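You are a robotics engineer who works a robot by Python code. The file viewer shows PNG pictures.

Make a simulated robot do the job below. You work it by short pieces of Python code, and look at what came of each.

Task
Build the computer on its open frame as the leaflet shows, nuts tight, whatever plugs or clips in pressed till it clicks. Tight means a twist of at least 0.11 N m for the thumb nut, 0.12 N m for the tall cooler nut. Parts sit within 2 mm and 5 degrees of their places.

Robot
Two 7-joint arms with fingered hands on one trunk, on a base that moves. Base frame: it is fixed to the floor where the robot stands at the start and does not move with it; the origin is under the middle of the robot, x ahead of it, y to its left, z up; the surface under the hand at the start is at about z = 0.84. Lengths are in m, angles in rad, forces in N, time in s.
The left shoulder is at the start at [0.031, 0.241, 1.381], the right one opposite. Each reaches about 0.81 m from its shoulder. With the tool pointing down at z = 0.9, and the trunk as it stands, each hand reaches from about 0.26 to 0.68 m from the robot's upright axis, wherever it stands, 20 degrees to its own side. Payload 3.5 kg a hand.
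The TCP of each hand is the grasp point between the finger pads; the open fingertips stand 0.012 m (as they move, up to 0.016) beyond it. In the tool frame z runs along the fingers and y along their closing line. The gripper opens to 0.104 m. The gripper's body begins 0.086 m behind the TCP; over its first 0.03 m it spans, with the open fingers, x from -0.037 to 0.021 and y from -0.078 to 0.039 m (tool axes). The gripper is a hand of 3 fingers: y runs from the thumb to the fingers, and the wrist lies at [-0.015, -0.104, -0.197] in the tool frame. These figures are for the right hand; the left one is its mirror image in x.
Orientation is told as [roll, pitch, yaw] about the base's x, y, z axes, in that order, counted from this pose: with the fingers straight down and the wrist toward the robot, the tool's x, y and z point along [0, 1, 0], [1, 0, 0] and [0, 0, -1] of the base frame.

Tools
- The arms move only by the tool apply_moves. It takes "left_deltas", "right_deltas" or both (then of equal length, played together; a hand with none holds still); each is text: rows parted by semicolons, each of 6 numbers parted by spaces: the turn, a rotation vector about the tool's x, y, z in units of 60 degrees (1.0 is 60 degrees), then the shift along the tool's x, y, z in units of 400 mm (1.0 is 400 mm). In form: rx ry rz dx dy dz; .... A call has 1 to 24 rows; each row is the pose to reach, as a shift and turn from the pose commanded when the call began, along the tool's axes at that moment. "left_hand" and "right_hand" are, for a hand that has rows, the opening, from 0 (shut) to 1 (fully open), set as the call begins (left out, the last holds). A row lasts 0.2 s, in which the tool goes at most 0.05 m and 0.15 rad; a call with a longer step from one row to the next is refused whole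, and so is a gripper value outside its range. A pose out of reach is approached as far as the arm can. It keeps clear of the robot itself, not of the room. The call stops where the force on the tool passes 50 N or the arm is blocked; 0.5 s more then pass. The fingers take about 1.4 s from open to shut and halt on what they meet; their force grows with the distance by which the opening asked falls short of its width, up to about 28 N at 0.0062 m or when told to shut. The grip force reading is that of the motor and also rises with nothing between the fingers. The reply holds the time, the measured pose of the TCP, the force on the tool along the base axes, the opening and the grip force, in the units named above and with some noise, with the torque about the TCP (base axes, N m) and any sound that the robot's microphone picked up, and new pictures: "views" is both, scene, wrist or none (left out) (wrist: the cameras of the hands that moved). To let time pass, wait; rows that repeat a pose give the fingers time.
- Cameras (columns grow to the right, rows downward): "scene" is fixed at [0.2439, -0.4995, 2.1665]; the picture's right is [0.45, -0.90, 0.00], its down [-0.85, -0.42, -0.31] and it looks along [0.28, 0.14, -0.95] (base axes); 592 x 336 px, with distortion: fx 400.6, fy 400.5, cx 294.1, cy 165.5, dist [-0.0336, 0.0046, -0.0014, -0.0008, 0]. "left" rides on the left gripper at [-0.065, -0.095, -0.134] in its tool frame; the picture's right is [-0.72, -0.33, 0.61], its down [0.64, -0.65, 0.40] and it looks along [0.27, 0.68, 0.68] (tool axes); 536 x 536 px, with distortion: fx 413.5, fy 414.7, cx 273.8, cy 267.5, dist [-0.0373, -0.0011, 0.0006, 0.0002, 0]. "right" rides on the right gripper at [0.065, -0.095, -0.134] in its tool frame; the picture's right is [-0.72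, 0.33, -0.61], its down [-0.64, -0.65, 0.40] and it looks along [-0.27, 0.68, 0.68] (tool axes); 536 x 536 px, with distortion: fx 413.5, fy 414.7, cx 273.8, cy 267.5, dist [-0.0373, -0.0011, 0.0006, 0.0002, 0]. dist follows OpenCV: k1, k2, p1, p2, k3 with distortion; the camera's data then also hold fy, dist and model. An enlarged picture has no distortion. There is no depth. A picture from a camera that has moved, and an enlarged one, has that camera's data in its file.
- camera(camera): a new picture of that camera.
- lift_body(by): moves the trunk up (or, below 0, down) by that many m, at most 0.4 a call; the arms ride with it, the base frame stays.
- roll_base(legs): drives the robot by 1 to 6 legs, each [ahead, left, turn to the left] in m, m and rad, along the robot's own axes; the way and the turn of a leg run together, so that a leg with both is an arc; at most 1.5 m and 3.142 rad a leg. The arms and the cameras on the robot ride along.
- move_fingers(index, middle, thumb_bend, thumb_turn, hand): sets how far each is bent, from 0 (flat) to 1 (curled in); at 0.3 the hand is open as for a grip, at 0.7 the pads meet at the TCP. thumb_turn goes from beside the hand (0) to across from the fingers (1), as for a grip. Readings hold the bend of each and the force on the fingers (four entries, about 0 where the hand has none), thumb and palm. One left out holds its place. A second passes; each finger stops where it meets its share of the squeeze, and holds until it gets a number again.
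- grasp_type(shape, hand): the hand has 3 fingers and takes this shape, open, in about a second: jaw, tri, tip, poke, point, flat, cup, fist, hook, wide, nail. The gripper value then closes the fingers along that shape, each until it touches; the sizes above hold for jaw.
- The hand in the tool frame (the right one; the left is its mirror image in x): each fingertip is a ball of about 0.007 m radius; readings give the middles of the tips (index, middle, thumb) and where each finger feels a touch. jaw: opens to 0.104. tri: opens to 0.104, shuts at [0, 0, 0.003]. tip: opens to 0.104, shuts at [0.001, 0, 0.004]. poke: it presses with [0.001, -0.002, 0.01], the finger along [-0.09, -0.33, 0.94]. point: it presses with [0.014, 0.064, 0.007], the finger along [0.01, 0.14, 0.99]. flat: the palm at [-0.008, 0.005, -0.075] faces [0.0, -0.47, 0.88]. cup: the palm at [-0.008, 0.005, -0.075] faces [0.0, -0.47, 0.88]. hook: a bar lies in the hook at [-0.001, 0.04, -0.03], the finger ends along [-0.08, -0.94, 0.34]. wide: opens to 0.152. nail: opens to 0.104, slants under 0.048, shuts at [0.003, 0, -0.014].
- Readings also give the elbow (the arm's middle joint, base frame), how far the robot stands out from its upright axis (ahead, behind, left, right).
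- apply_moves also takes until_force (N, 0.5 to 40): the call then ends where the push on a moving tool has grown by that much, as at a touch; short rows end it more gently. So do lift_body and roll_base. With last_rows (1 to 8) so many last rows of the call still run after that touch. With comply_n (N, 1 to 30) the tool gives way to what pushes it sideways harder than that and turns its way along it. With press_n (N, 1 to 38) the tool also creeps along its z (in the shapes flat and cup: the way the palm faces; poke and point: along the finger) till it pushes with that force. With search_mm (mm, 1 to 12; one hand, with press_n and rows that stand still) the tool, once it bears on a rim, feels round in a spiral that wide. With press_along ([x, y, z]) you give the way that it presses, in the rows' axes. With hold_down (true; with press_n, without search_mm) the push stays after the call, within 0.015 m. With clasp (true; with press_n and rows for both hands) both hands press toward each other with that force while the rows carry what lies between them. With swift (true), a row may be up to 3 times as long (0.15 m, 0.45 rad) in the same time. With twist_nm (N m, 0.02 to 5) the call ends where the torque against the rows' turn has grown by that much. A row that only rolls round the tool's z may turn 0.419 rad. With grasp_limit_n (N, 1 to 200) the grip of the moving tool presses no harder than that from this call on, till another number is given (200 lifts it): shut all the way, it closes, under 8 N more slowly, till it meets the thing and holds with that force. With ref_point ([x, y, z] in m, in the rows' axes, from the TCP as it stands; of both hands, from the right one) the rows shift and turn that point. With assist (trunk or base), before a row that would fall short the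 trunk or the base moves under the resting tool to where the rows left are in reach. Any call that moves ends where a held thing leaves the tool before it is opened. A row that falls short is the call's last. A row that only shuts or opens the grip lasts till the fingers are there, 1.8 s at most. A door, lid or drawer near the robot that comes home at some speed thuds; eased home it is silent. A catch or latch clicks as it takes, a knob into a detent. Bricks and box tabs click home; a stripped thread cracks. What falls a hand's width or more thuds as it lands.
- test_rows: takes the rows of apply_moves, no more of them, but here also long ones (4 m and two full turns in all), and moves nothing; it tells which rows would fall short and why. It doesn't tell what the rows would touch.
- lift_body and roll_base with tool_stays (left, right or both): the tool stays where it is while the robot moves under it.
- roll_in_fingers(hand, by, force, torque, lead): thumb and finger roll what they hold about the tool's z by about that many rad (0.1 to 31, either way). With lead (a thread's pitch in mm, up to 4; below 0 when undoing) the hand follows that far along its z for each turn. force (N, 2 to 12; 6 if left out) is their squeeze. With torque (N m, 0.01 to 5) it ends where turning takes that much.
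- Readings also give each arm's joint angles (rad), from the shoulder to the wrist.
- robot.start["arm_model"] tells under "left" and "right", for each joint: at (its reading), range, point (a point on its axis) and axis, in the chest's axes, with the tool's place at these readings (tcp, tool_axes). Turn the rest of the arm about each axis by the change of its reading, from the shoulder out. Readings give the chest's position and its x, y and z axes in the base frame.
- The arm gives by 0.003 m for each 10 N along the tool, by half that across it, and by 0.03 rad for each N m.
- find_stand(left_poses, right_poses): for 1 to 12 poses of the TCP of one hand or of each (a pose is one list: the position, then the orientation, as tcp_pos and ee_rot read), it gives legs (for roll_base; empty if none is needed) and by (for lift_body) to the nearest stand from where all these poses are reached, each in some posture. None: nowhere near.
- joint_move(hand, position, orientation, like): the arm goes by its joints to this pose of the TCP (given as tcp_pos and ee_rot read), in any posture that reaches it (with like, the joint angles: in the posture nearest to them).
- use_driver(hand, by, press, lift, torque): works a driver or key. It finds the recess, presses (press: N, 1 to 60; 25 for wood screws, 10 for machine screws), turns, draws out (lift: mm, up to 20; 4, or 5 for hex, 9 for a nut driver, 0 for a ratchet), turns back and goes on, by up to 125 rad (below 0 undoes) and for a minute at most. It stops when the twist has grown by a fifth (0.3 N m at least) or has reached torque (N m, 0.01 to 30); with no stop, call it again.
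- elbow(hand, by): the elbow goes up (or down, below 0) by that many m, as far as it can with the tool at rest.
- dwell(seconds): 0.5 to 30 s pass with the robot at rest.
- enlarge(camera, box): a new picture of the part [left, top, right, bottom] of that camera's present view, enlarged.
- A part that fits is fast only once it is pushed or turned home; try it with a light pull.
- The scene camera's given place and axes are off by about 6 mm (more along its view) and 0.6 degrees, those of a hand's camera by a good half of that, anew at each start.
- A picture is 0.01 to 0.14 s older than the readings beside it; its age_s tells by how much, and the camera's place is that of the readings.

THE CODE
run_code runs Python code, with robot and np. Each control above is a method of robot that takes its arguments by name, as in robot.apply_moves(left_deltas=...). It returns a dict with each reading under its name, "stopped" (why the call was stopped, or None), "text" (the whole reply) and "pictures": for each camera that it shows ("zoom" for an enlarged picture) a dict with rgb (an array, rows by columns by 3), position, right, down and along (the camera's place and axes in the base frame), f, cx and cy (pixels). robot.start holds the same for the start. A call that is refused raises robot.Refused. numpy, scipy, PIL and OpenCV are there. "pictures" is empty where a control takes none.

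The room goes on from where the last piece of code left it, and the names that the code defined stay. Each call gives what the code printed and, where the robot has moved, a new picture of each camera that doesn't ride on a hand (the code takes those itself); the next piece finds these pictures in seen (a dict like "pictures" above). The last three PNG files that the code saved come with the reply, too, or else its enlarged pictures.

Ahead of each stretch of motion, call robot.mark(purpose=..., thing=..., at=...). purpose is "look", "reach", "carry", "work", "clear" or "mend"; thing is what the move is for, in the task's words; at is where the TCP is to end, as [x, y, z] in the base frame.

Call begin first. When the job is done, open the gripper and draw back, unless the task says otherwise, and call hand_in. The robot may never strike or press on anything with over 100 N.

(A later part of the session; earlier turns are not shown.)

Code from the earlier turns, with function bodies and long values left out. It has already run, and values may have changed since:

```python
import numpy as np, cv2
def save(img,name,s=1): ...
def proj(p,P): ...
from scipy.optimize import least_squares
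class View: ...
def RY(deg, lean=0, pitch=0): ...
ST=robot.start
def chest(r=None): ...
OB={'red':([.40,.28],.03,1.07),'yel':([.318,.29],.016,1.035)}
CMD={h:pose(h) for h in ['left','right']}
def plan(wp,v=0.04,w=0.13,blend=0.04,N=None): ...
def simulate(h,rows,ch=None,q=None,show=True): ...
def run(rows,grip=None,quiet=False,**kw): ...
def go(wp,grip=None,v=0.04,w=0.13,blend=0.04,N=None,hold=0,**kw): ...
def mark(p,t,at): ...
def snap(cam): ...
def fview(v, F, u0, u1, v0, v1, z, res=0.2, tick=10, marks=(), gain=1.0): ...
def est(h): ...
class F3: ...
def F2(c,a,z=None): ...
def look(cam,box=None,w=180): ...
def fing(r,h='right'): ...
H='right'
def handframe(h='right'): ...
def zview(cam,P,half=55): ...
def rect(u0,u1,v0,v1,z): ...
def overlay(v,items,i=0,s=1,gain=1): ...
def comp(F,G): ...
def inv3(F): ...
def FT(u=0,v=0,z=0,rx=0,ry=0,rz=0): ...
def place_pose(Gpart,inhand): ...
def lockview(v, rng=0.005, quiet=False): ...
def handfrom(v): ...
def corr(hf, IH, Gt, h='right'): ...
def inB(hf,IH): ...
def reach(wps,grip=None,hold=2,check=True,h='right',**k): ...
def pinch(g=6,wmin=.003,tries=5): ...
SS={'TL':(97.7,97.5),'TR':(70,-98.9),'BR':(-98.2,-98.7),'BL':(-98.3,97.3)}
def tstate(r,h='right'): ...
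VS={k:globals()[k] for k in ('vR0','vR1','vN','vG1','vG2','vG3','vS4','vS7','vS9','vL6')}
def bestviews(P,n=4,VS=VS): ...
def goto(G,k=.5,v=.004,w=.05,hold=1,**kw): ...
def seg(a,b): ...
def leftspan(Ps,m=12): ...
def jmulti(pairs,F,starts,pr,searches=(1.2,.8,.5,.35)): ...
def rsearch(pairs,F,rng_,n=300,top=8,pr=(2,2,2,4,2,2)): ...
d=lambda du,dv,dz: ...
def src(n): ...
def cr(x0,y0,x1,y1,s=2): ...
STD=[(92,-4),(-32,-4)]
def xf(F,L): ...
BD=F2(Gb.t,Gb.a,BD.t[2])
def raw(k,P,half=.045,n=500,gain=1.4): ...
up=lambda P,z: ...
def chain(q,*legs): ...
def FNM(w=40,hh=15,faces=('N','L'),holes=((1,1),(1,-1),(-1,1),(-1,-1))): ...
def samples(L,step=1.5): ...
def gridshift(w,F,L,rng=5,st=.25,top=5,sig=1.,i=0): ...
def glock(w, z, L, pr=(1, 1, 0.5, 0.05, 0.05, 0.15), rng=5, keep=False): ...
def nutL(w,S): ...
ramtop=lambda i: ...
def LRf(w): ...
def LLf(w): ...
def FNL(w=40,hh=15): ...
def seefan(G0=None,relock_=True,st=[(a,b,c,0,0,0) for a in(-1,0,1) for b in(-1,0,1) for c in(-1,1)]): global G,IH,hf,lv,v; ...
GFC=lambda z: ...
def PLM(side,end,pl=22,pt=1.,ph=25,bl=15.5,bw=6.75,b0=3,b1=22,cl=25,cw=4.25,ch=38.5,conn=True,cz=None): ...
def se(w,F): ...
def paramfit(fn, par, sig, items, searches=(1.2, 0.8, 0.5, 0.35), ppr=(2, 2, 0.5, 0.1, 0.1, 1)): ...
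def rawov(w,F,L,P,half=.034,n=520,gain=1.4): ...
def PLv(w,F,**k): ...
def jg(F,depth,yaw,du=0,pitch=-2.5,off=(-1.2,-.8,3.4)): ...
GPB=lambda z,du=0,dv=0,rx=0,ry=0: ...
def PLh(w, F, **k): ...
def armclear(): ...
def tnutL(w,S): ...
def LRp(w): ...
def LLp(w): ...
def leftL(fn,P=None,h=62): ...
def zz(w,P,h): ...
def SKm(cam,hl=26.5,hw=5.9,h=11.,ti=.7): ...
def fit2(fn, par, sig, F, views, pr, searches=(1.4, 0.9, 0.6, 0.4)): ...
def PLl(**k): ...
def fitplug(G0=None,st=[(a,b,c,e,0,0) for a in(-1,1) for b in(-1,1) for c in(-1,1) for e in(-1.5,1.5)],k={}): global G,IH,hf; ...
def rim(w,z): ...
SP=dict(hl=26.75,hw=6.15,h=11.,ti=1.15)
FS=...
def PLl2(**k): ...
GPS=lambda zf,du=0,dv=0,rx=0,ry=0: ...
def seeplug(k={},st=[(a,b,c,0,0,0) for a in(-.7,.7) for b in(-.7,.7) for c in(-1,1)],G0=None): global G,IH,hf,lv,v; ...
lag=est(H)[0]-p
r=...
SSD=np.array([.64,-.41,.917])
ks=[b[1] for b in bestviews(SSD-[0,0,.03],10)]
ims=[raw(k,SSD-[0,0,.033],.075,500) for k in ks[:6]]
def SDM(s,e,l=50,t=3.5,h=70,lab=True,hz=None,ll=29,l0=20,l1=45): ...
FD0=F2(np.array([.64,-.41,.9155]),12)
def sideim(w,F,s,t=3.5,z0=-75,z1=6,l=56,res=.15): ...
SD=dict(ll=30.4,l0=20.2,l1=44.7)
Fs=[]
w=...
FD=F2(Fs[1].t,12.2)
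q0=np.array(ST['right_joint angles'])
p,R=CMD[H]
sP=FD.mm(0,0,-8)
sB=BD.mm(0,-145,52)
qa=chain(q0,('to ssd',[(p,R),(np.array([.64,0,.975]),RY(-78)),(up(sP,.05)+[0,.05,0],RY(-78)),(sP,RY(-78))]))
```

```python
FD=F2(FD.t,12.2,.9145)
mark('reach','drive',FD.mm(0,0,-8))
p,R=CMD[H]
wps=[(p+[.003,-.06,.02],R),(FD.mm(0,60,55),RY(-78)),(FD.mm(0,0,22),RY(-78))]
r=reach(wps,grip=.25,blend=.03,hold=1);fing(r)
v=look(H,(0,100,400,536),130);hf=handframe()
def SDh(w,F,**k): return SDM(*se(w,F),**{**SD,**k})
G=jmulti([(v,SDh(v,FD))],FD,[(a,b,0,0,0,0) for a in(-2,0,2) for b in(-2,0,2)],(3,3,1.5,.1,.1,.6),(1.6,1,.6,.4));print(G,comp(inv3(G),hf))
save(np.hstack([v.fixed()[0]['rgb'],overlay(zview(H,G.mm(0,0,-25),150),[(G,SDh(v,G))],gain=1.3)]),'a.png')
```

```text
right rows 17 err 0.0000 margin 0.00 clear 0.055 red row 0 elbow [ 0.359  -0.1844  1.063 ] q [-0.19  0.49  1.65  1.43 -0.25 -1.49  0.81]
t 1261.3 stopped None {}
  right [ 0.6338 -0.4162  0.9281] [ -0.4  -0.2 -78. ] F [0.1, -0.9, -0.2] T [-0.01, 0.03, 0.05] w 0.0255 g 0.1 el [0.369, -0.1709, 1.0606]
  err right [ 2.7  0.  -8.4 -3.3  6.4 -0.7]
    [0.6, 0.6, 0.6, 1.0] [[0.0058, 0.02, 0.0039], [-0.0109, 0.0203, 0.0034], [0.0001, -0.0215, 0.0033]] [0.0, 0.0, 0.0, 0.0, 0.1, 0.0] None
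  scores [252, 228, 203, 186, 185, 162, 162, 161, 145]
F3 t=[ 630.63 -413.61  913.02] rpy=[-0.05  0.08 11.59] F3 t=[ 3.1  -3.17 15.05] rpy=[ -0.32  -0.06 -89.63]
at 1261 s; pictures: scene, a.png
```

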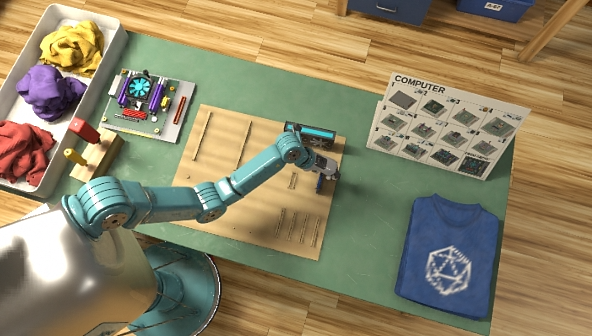

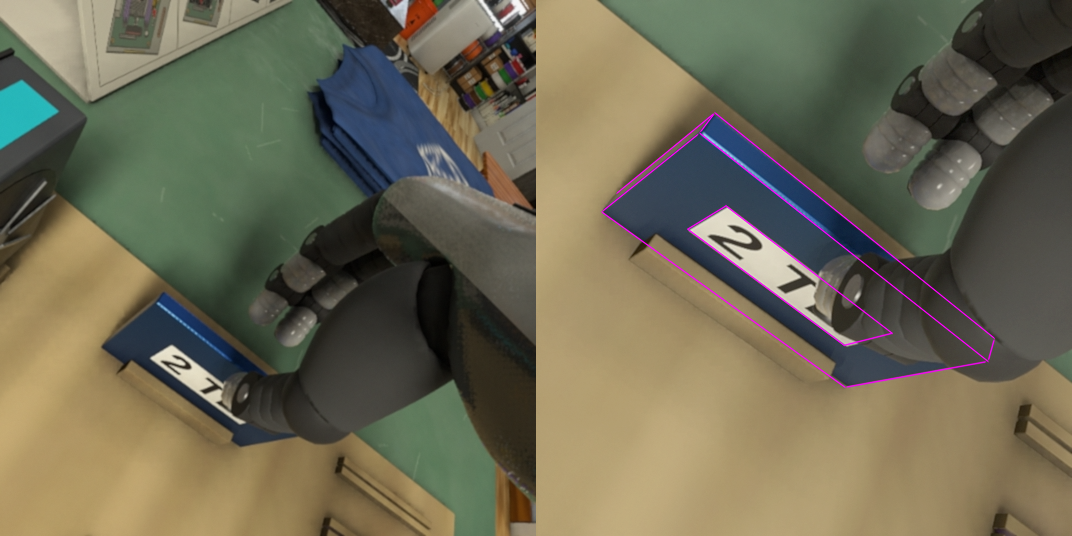

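```python
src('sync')
CMD[H]=(CMD[H][0]+np.array([.001,0,-.0084]),CMD[H][1])
GD=G;tg=jg(GD,12,GD.a-90,pitch=-3.5);lag=est(H)[0]-CMD[H][0];print(lag*1e3)
r=reach([(tg[0]-.6*lag+[0,0,.016],tg[1]),(tg[0]-.6*lag,tg[1])],grip=.2,v=.012,blend=.008,hold=1,until_force=3)
v=look(H,(0,100,400,536),130);hf=handframe()
G=jmulti([(v,SDh(v,GD))],GD,[(a,b,0,0,0,0) for a in(-1.5,0,1.5) for b in(-1.5,0,1.5)],(2,2,1,.1,.1,.5),(1.4,1,.6,.4));X=comp(inv3(G),hf);print(G,X)
save(overlay(zview(H,G.mm(0,0,-25),160),[(G,SDh(v,G))],gain=1.3,s=1.5),'a.png')
```

```text
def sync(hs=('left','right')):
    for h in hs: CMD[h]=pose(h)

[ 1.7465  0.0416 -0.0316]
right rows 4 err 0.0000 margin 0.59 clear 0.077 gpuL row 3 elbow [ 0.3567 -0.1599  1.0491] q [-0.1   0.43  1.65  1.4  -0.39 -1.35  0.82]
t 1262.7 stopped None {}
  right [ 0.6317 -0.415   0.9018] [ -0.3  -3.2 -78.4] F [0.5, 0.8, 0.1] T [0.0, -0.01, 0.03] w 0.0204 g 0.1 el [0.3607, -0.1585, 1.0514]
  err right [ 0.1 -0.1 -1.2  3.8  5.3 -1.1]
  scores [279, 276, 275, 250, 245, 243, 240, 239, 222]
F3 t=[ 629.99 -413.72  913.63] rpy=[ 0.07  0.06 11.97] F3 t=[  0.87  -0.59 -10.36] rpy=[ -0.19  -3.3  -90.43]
at 1263 s; pictures: scene, a.png
```

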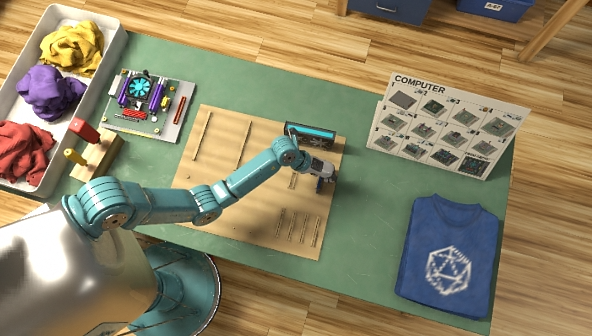

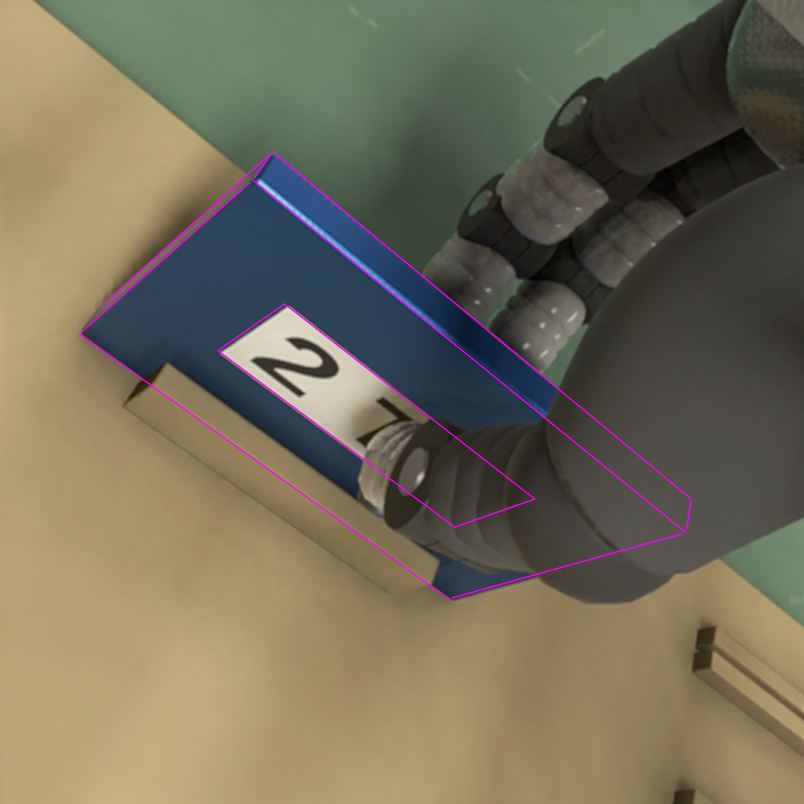

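```python
r,ok=pinch(20);tstate(r)
mark('carry','drive',BD.mm(0,-145,50))
p,R=CMD[H];r=go({H:[(p+[0,0,.016],R),(p+[-.002,.004,.034],R)]},v=.016,blend=.01,quiet=True);tstate(r)
v=look(H,(0,100,400,536),130);hf=handframe()
G=jmulti([(v,SDh(v,GD))],comp(hf,inv3(X)),[(a,b,0,c,0,0) for a in(-1,1) for b in(-1,1) for c in(-2,0,2)],(2,2,1,3,2,1),(1.4,1,.6,.4));IH=comp(inv3(hf),G);print(G,IH)
save(overlay(zview(H,G.mm(0,0,-25),160),[(G,SDh(v,G))],gain=1.3,s=1.2),'a.png')
# board pose and the state of the parts, from the left camera
w=leftspan([BD.mm(u,x,z) for u in(-60,100) for x in(-160,66) for z in(-10,60)],4);l0=View('left',snap('left'));w.pos0,w.R0=l0.pos0,l0.R0;w.d=np.zeros(6)
lv=glock(w,zview('left',BD.mm(20,-15,35),62),LLp(w))
b=zz(lv,BD.mm(5,-100,15),42)
OS=[rect(-53,54,-152,-138,0)]
save(overlay(b,[(BD,OS+ramtop(2)+ramtop(3)),(FS,SKm('left',**SP)),(GPS(0),PLl2())],gain=1.4,s=2),'b.png')
```

```text
t 1264.4 stopped None {}
  right [ 0.6302 -0.4151  0.9029] [ -0.4  -3.3 -78.7] F [-2.2, -0.9, -0.3] T [-0.02, 0.06, -0.15] w 0.0009 g 19.9 el [0.3607, -0.1585, 1.0514]
    [0.7, 0.71, 0.68, 1.0] [[0.013, 0.0039, 0.0037], [-0.0119, 0.0058, 0.0028], [0.0016, -0.0105, 0.0029]] [16.8, 4.4, 0.1, 0.0, 20.7, 0.1] [[0.0129, -0.0002, 0.0044], [-0.0111, 0.0015, 0.0027], [0.0017, -0.007, 0.0022]]
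  t 1264.4 None yaw -78.7 T [-0.02, 0.06, -0.15] F [-2.2, -0.9, -0.3] w 0.0009 [16.8, 4.4, 0.1, 0.0, 20.7, 0.1] [[12.9, -0.2, 4.4], [-11.1, 1.5, 2.7], [1.7, -7.0, 2.2]] {}
  t 1265.6 None yaw -78.5 T [0.02, 0.01, -0.01] F [-0.1, -0.5, 0.0] w 0.0002 [12.8, 6.2, 0.0, 0.1, 19.0, 0.0] [[6.5, 0.8, 4.4], [-11.0, 1.5, 2.5], [-1.2, -5.1, 3.1]] {}
  scores [285, 285, 283, 281, 281, 280, 275, 221, 202, 201, 151, 147]
F3 t=[ 627.62 -410.28  949.09] rpy=[-0.46  1.52 14.21] F3 t=[-0.1  -0.36 11.09] rpy=[ 2.84  1.15 92.78]
 glock left [(-1.0, 3.75, 64.2), (4.0, 3.75, 42.0), (0.0, -4.25, 36.5)] F3 t=[-0.65  3.59 -0.02] rpy=[-0.03 -0.03 -0.04]
at 1266 s; pictures: scene, a.png, b.png
```

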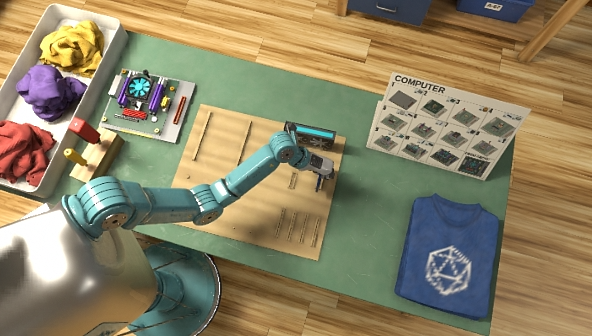

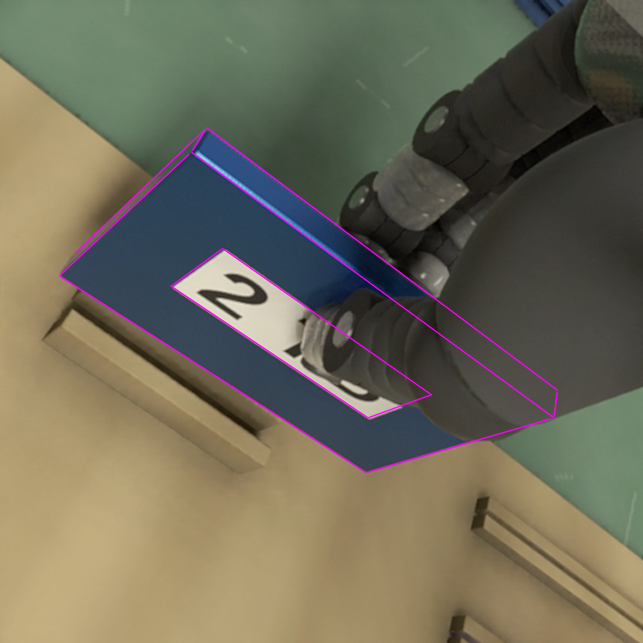

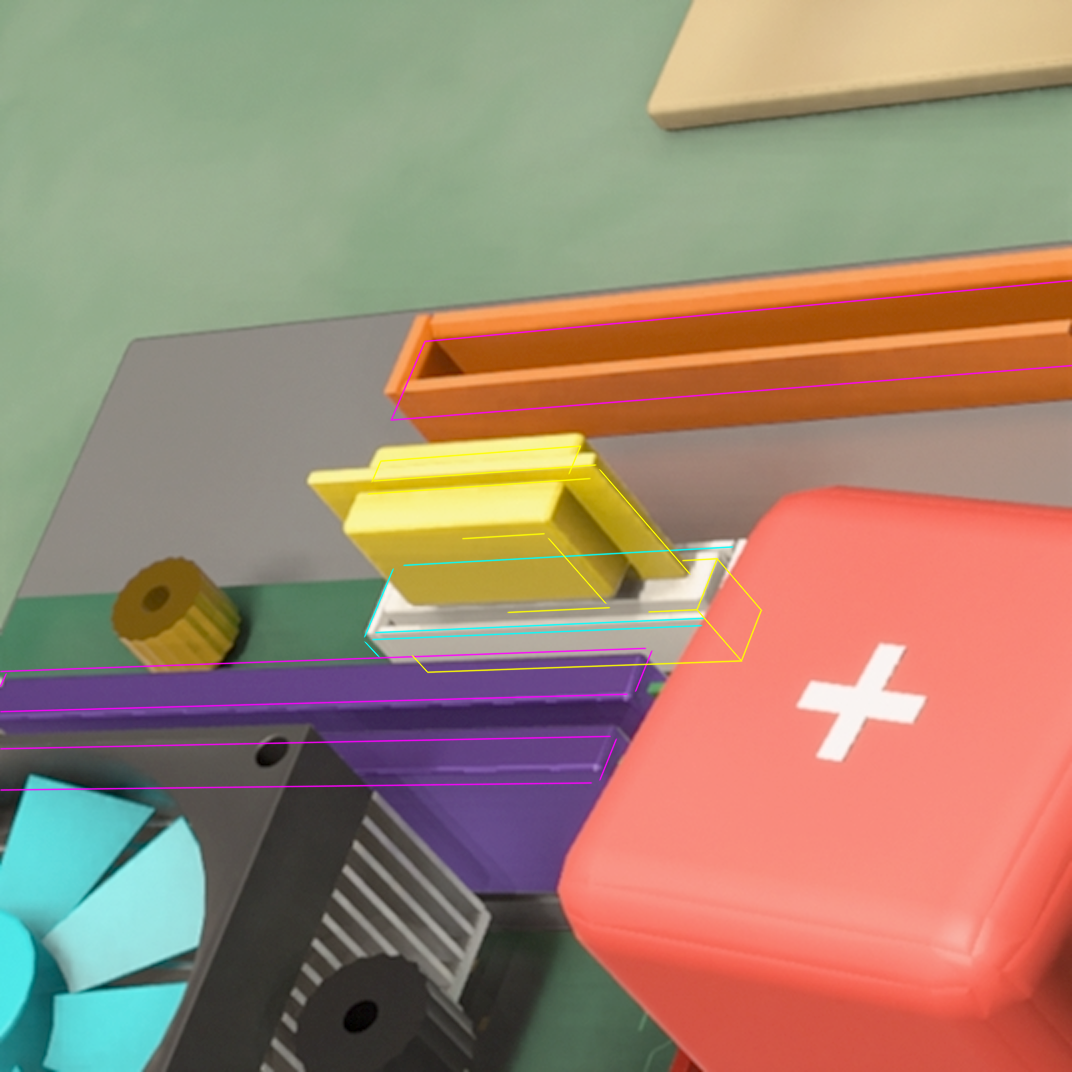

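```python
FSB=comp(inv3(BD),FS)
BD=F2(BD.mm(-.6,2.3,0),BD.a,BD.t[2]);FS=comp(BD,FSB)
GDB=lambda zb,du=0,dv=0,rz=0:comp(BD,FT(.5+du,-147+dv,zb+70,rz=180+rz))
p,R=CMD[H]
wps=[(np.array([.612,-.33,.968]),RY(-64,0,-3)),(np.array([.62,-.13,.985]),RY(8,0,-3)),place_pose(GDB(42,0,-65,-18),IH),place_pose(GDB(32),IH),place_pose(GDB(14),IH)]
rows=plan({H:wps},.04,.14,.03);simulate(H,rows[H]);print(len(rows[H]))
r=reach(wps,v=.04,w=.14,blend=.03,hold=1);tstate(r)
v=look(H,(0,0,400,536),130);hf=handframe();G=comp(hf,IH);print(inB(hf,IH))
a=zview(H,BD.mm(0,-145,35),190);b=zview('left',BD.mm(0,-130,35),58)
it=[(G,SDh(v,G)),(BD,OS+ramtop(3))]
save(np.hstack([overlay(a,it,gain=1.4,s=1.5),overlay(b,it,gain=1.4,s=1.5)]),'a.png')
```

```text
right rows 25 err 0.0000 margin 0.32 clear 0.112 gpuR row 0 elbow [ 0.4394 -0.0989  1.0814] q [ 0.17  0.66  0.49  1.41  1.17 -1.55 -1.1 ]
25
right rows 25 err 0.0000 margin 0.32 clear 0.112 gpuR row 0 elbow [ 0.4394 -0.0989  1.0814] q [ 0.17  0.66  0.49  1.41  1.17 -1.55 -1.1 ]
t 1271.5 stopped None {}
  right [0.6394 0.1439 0.9348] [  1.7  -3.  100.4] F [-0.7, 0.1, 0.0] T [-0.02, 0.0, 0.0] w 0.0005 g 19.8 el [0.4408, -0.1, 1.0821]
  err right [-1.2 -1.4 -1.2  2.5  8.5  0.5]
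  t 1271.5 None yaw 100.4 T [-0.02, 0.0, 0.0] F [-0.7, 0.1, 0.0] w 0.0005 [13.6, 5.3, 0.0, 0.0, 18.9, 0.0] [[8.3, 0.7, 3.8], [-10.5, 1.7, 3.1], [1.2, -4.6, 2.6]] {}
F3 t=[  -0.89 -148.16   82.81] rpy=[  -0.25   -0.44 -179.97]
at 1271 s; pictures: scene, a.png
```

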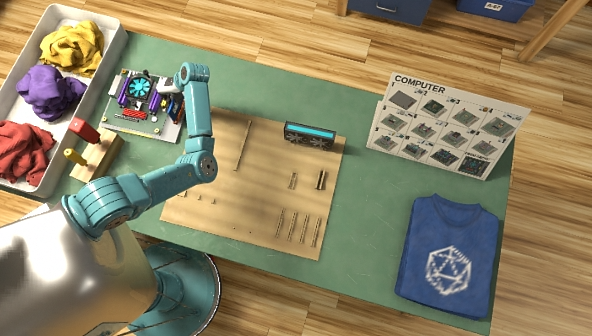

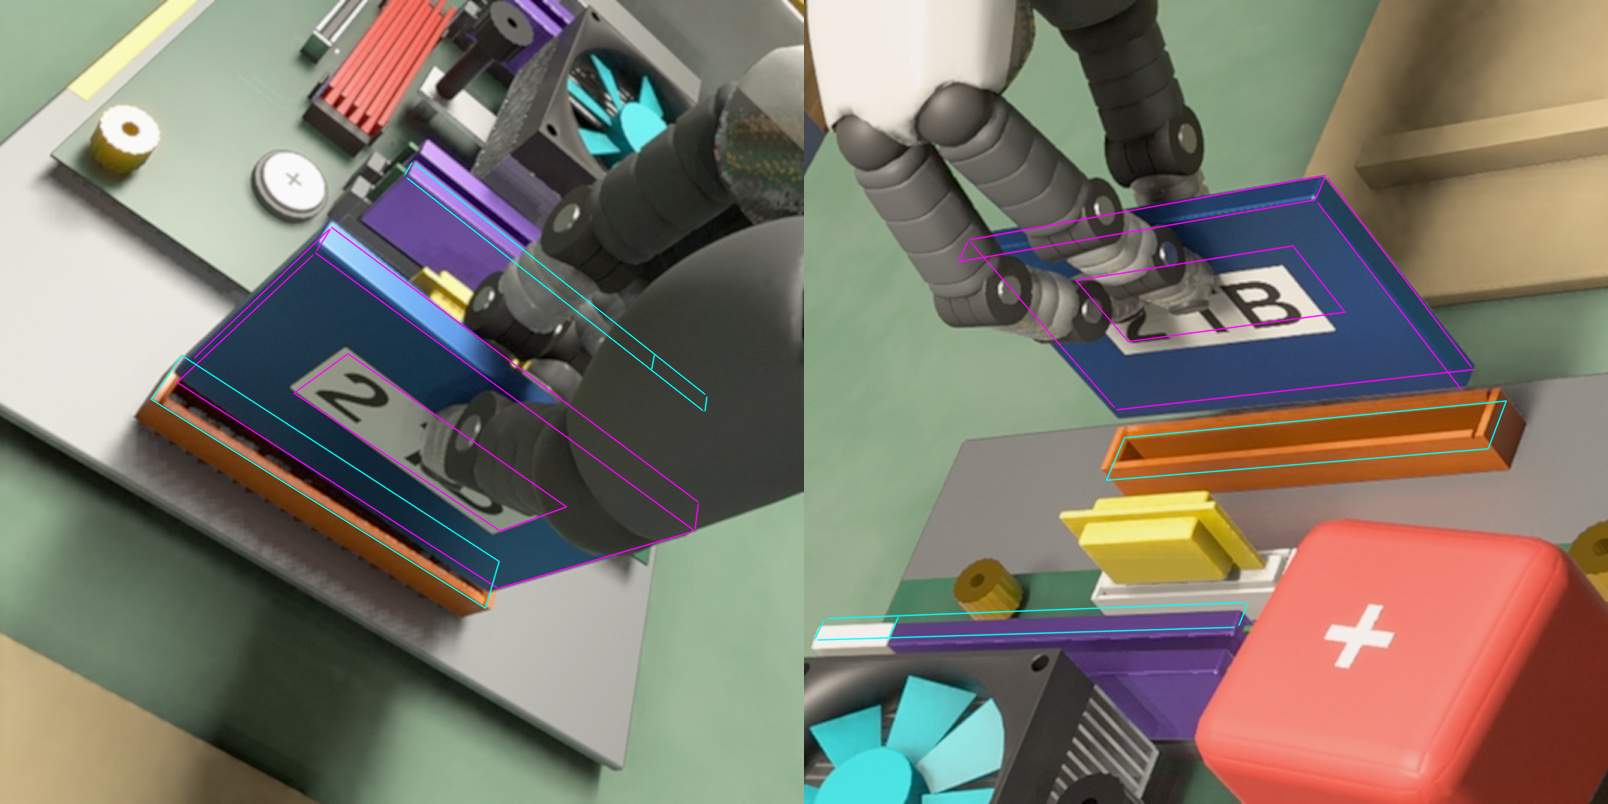

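```python
def LRs(w): return tnutL(w,SS['BR'])+nutL(w,STD[1])+[seg((-32.5,-68+s*3.4,34.1),(5,-68+s*3.4,34.1)) for s in(-1,1)]+[seg((-33.5,-71,34.1),(-33.5,-65,34.1)),seg((-108,-108,0),(-50,-108,0)),seg((-108,-108,0),(-108,-20,0))]
v=look(H,(0,0,400,536),110)
try: lockview(v)
except Exception as e: print('no marks')
lv=leftspan([BD.mm(u,x,z) for u in(-60,100) for x in(-160,66) for z in(-10,85)],4);l0=View('left',snap('left'));lv.pos0,lv.R0=l0.pos0,l0.R0
glock(lv,zview('left',BD.mm(20,-15,35),62),LLf(lv)+tnutL(lv,SS['TR'])+xf(FSB,SKm('left',**SP))[1:])
def OSm(w,hl=53.5,hw=7,h=14,ti=1.6):
    if w.cam=='right': return [seg((-hl+2,-hw,0),(hl-2,-hw,0)),seg((-hl+2,-hw+ti,0),(hl-2,-hw+ti,0)),seg((-hl,-hw,-h),(hl,-hw,-h)),seg((-hl,-hw,-.5),(-hl,-hw,-h)),seg((hl,-hw,-.5),(hl,-hw,-h)),seg((-hl,-hw,0),(-hl,hw-3,0)),seg((-hl,-hw,-h),(-hl,hw-3,-h))]
    return [seg((-hl+2,s*hw,0),(hl-2,s*hw,0)) for s in(-1,1)]+[seg((-hl+2,hw-ti,0),(hl-2,hw-ti,0))]+[seg((e*hl,-hw+.5,0),(e*hl,hw-.5,0)) for e in(-1,1)]+[seg((-hl,hw,-h),(10,hw,-h)),seg((-hl,hw,-.5),(-hl,hw,-h)),seg((-hl,-hw,-.5),(-hl,-hw,-h)),seg((-hl,-hw,-h),(-hl,hw,-h)),seg((-hl+ti,-hw+2,0),(-hl+ti,hw-2,0))]
F0=comp(BD,FT(0,-148,2))
FO=rsearch([(v,OSm(v)),(lv,OSm(lv))],F0,(2,3,3,0,0,0),n=40,pr=(3,3,3,.05,.05,.3));print(comp(inv3(BD),FO))
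OP,FO=fit2(OSm,dict(hl=53.5,hw=7,h=14,ti=1.6),dict(hl=1,hw=.7,h=1.5,ti=.5),FO,[v,lv],(1,1,1,.05,.05,.3),searches=(1.2,.8,.55,.4));print(OP,comp(inv3(BD),FO))
a=zz(v,FO.mm(0,0,0),100);b=zz(lv,FO.mm(0,0,5),33)
save(np.hstack([overlay(a,[(FO,OSm(v,**OP))],gain=1.5,s=1.5),overlay(b,[(FO,OSm(lv,**OP))],gain=1.5,s=1.5)]),'a.png')
```

```text
lock right n 1 / 1 med 0.002 board off [ 0.1 -0.2 -0.4] 0.0
 glock left [(0.0, 0.75, 63.5), (-5.0, 0.5, 40.1), (0.25, -5.0, 26.8)] F3 t=[-0.34  0.72  0.12] rpy=[-0.09  0.02  0.07]
  search [422, 422, 422, 422, 422, 422, 422, 420] 37s
F3 t=[   0.18 -146.1     4.  ] rpy=[-0.04 -0.01  0.16]
{'hl': 53.52, 'hw': 6.92, 'h': 13.93, 'ti': 2.06} F3 t=[   0.23 -146.09    3.85] rpy=[-0.13 -0.01  0.16]
at 1271 s; pictures: a.png
```

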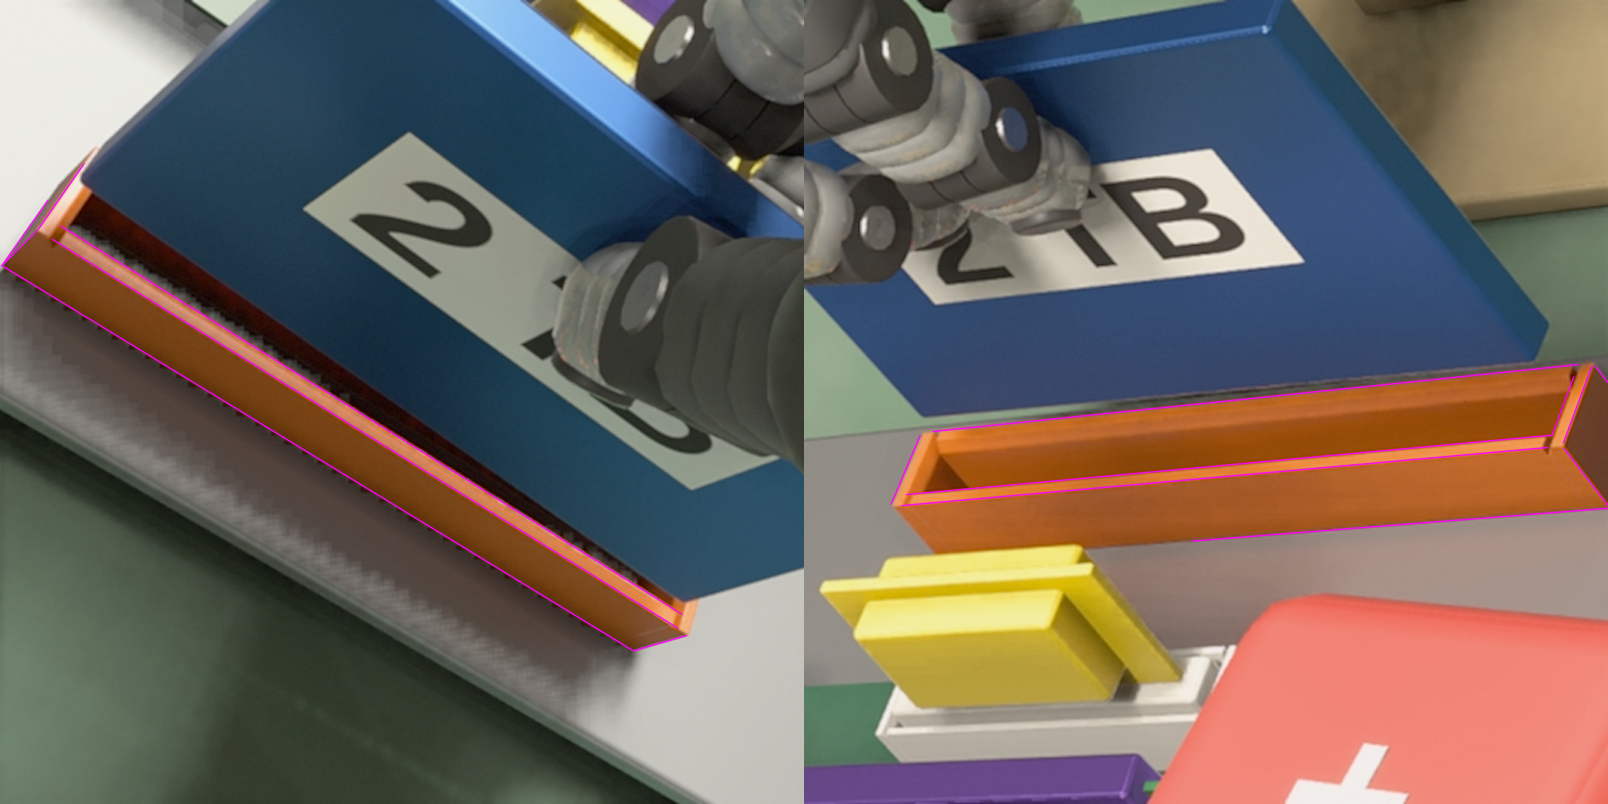

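```python
def SD2(w,**k):
    q={**SD,**k};s,e=se(w,G);L=SDM(s,e,**q)
    if w.cam=='right': # drop what the thumb hides
        l,t,h=q.get('l',50),q.get('t',3.5),q.get('h',70);hz=q.get('hz') or h
        L=[seg((l,a*t,0),(-2,a*t,0)) for a in(-1,1)]+[seg((l,t,-1),(l,t,-hz+1)),seg((l,-t+.5,0),(l,t-.5,0)),seg((-l,t,-45),(-l,t,-hz+1)),np.array([[8,t,-q['l0']],[q['ll'],t,-q['l0']],[q['ll'],t,-q['l1']],[5,t,-q['l1']]])]+([seg((-l,t,-h),(l,t,-h))] if hz==h else [])
    return L
hf=handfrom(v);G=comp(hf,IH)
G=rsearch([(v,SD2(v)),(lv,SD2(lv))],G,(2,2,2,2,2,1.5),n=40,pr=(2,2,2,2,2,2))
Q,G=fit2(SD2,dict(l=50,t=3.5,h=70,**SD),dict(l=.5,t=.2,h=.7,ll=.5,l0=.7,l1=.7),G,[v,lv],(1,1,1,1,1,1),searches=(.9,.6,.45,.35));print(Q);SD=dict(Q)
def repssd():
    global IH
    IH=comp(inv3(hf),G);X=comp(inv3(FO),G);print(' in slot',X,'foot ends',[np.round(X.mm(-e*50,0,-SD['h'])*1e3-[e*50,0,0],2).tolist() for e in(-1,1)],'\n IH',IH)
    a=zz(v,FO.mm(0,0,25),135);b=zz(lv,FO.mm(0,0,30),45)
    save(np.hstack([overlay(a,[(G,SD2(v)),(FO,OSm(v,**OP))],gain=1.5,s=1.5),overlay(b,[(G,SD2(lv)),(FO,OSm(lv,**OP))],gain=1.5,s=1.5)]),'a.png')
repssd()
```

```text
search [417, 417, 417, 415, 415, 415, 414, 414] 68s
{'l': 50.25, 't': 3.29, 'h': 70.36, 'll': 30.5, 'l0': 20.26, 'l1': 44.98}
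 in slot F3 t=[-1.78 -2.63 79.5 ] rpy=[ -0.1   -1.76 178.28] foot ends [[-3.89, -0.95, 10.7], [-3.98, -3.95, 7.64]] 
 IH F3 t=[-1.03 -0.55 11.12] rpy=[ 3.05 -0.04 91.12]
at 1271 s; pictures: a.png
```

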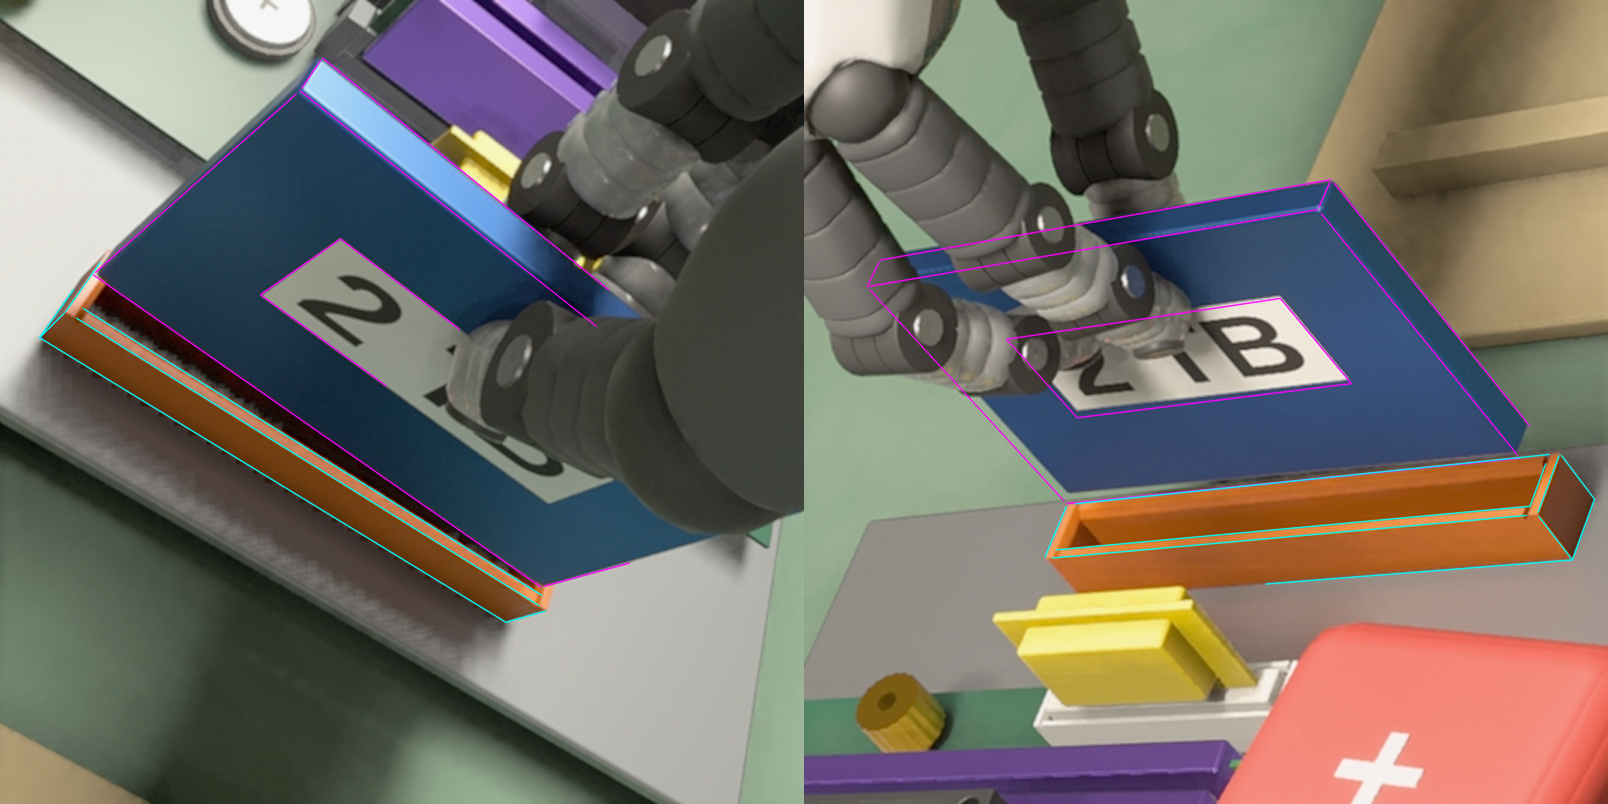

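```python
import time, inspect
a=zz(v,FO.mm(0,0,25),135);b=zz(lv,FO.mm(0,0,30),45)
save(np.hstack([overlay(a,[],gain=1.5,s=1.5),overlay(b,[],gain=1.5,s=1.5)]),'a.png')
save(np.hstack([overlay(a,[(G,SD2(v)),(FO,OSm(v,**OP))],gain=1.5,s=1.5),overlay(b,[(G,SD2(lv)),(FO,OSm(lv,**OP))],gain=1.5,s=1.5)]),'b.png')
```

```text
at 1271 s; pictures: a.png, b.png
```

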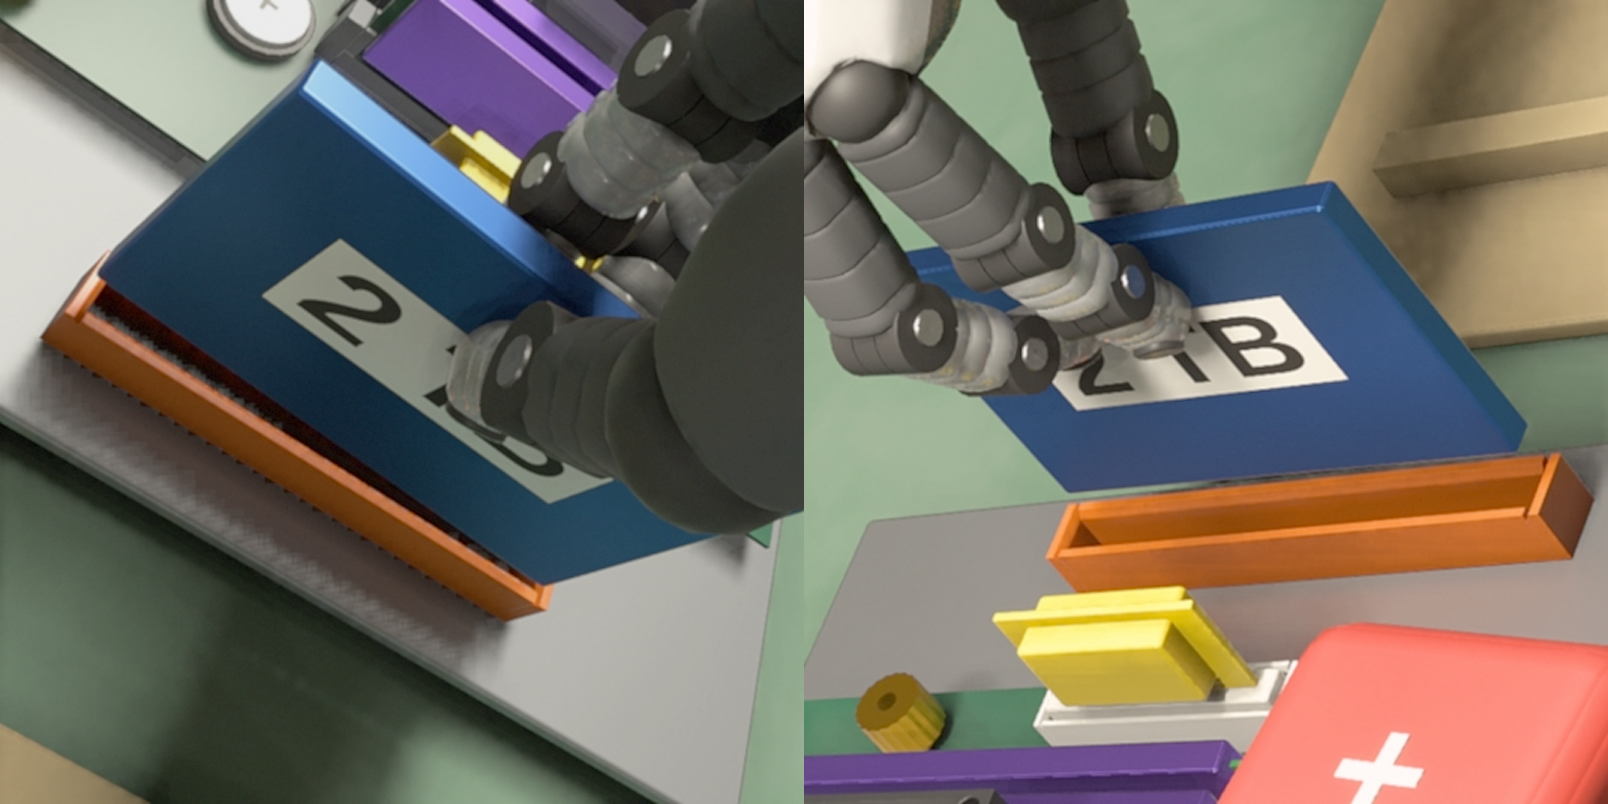

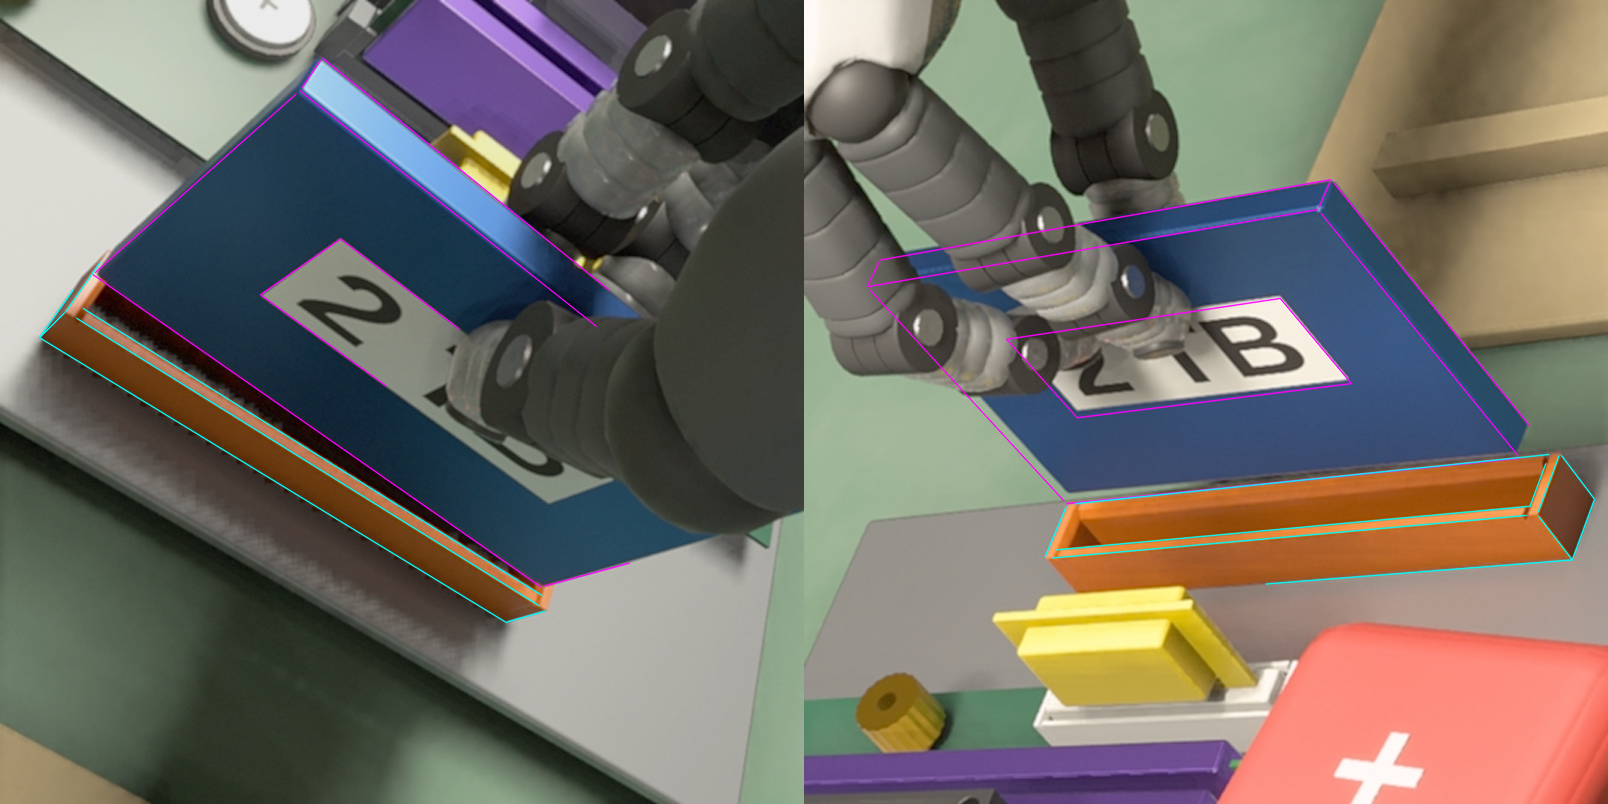

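```python
pa=a.fixed()[0];pb=b.fixed()[0]
def ptsS(l,t,h,ll,l0,l1):
    return [(pa,(l,t,0),(302,92)),(pa,(l,-t,0),(319,60)),(pa,(l,t,-h),(99,275)),(pa,(-l,t,-h),(543,586)),(pa,(ll,t,-l0),(340,239)),(pa,(ll,t,-l1),(262,295)),(pa,(-ll,t,-l1),(550,503)),
     (pb,(l,-t,0),(1321-804,209)),(pb,(l,t,0),(1332-804,182)),(pb,(l,-t,-h),(1516-804,452)),(pb,(l,t,-h),(1526-804,425)),(pb,(-l,-t,-h),(1068-804,492)),(pb,(ll,-t,-l0),(1282-804,296)),(pb,(ll,-t,-l1),(1348-804,379)),(pb,(-ll,-t,-l1),(1078-804,410))]
p0=np.array([50,3.5,70,30.4,20.2,44.7])
def res(x):
    F=comp(G,FT(*x[:6]));e=[]
    for p,X,uv in ptsS(*(p0+x[6:])): e+=list(proj(p,F.mm(*X))-((np.array(uv)+.5)/1.5-.5))
    return np.r_[e,x[6:]/np.array([.3,.2,.3,1,1,1])]
s=least_squares(res,np.zeros(12));print(np.round(s.x,2),np.round(s.fun,1))
G1=comp(G,FT(*s.x[:6]));print(comp(inv3(FO),G1))
G=G1;SD=dict(zip(['l','t','h','ll','l0','l1'],p0+s.x[6:]))
SDn,G2=fit2(SD2,SD,dict(l=.2,t=.15,h=.2,ll=.5,l0=.5,l1=.5),G,[v,lv],(1,1,1,1,1,1),searches=(.6,.4,.3));print(SDn,comp(inv3(FO),G2))
SD=SDn;G=G2;repssd()
```

```text
[ 0.54  0.36  0.21  0.29  0.58 -0.32 -0.37 -0.49 -0.53 -0.23  0.13 -0.37] [-1.6 -1.   0.8  0.5 -1.2  0.9 -0.2  0.9 -0.3 -0.1  0.2 -0.3 -1.2 -0.6 -1.6 -0.2 -0.8 -0.6 -0.5  0.6  0.2  0.8 -1.5  0.9 -0.5  0.1  1.  -0.4 -0.6 -0.5 -1.2 -2.4 -1.8
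 -0.2  0.1 -0.4]
F3 t=[-2.32 -2.97 79.72] rpy=[  0.2   -1.18 177.96]
{'l': 49.5, 't': 3.21, 'h': 69.25, 'll': 29.93, 'l0': 20.1, 'l1': 44.55} F3 t=[-2.61 -2.75 79.9 ] rpy=[  0.5   -1.2  178.02]
 in slot F3 t=[-2.61 -2.75 79.9 ] rpy=[  0.5   -1.2  178.02] foot ends [[-4.04, -1.58, 11.71], [-4.13, -5.03, 9.62]] 
 IH F3 t=[-1.17  0.29 11.51] rpy=[ 3.64  0.53 90.9 ]
at 1271 s; pictures: a.png
```

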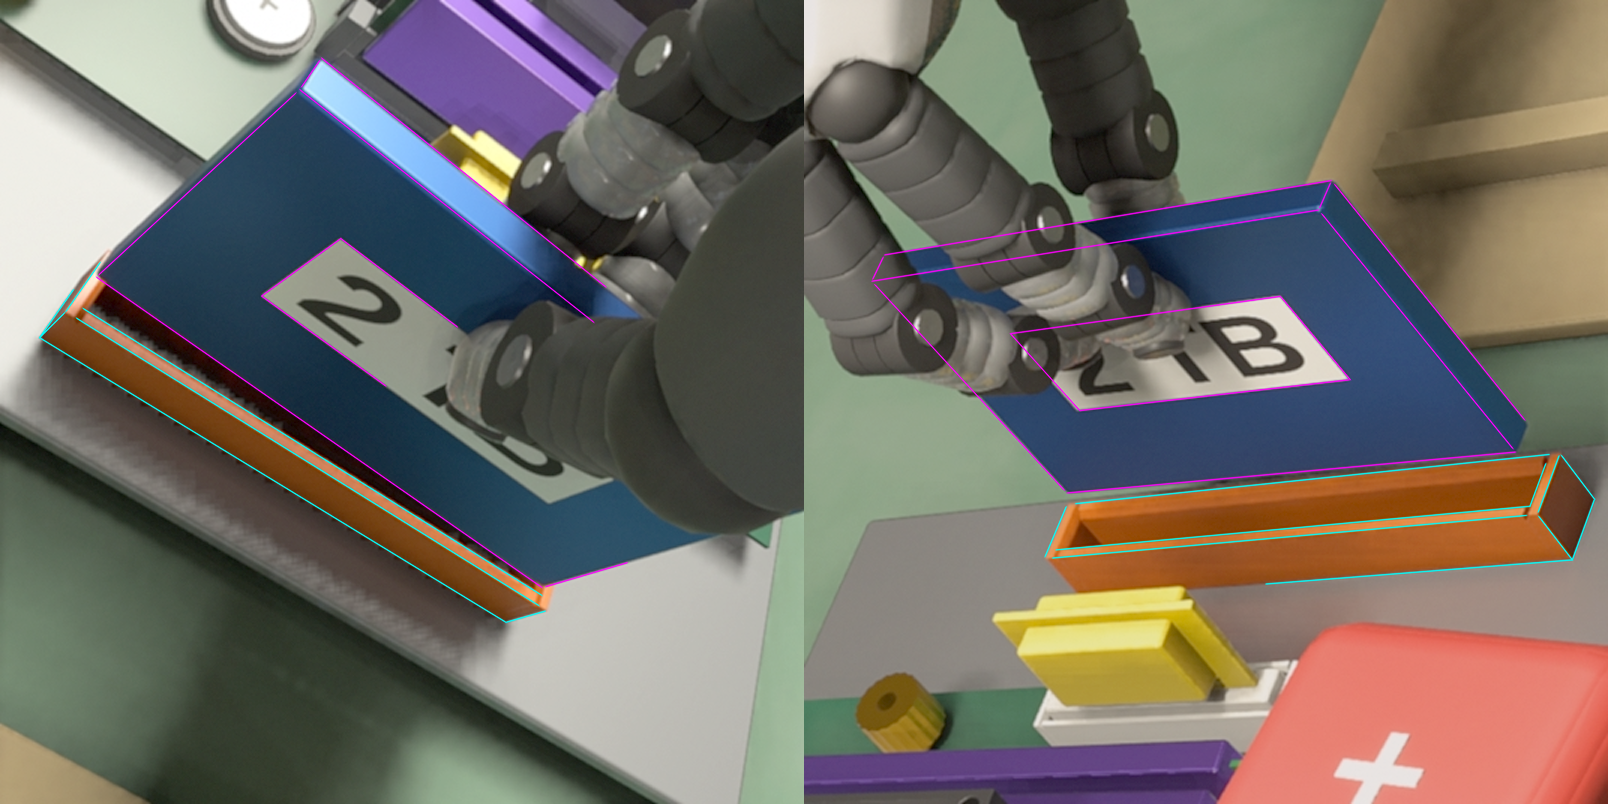

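```python
Gt=comp(FO,FT(0,0,69.7+2.5,rz=180))
robot.mark(purpose='carry',thing='SSD',at=[float(x) for x in corr(hf,IH,comp(FO,FT(0,0,56,rz=180)))[0]])
r=goto(Gt,v=.004,w=.03)
```

```text
  lag [-1.2 -1.4 -1.2]
  t 1272.7 None yaw 102.4 T [0.03, 0.0, 0.02] F [0.7, -0.1, -1.0] w 0.0002 [14.7, 4.3, 0.0, 0.1, 19.1, 0.0] [[6.9, 2.5, 3.8], [-11.0, 1.0, 2.7], [2.5, -4.6, 2.5]] {}
at 1273 s; pictures: scene
```

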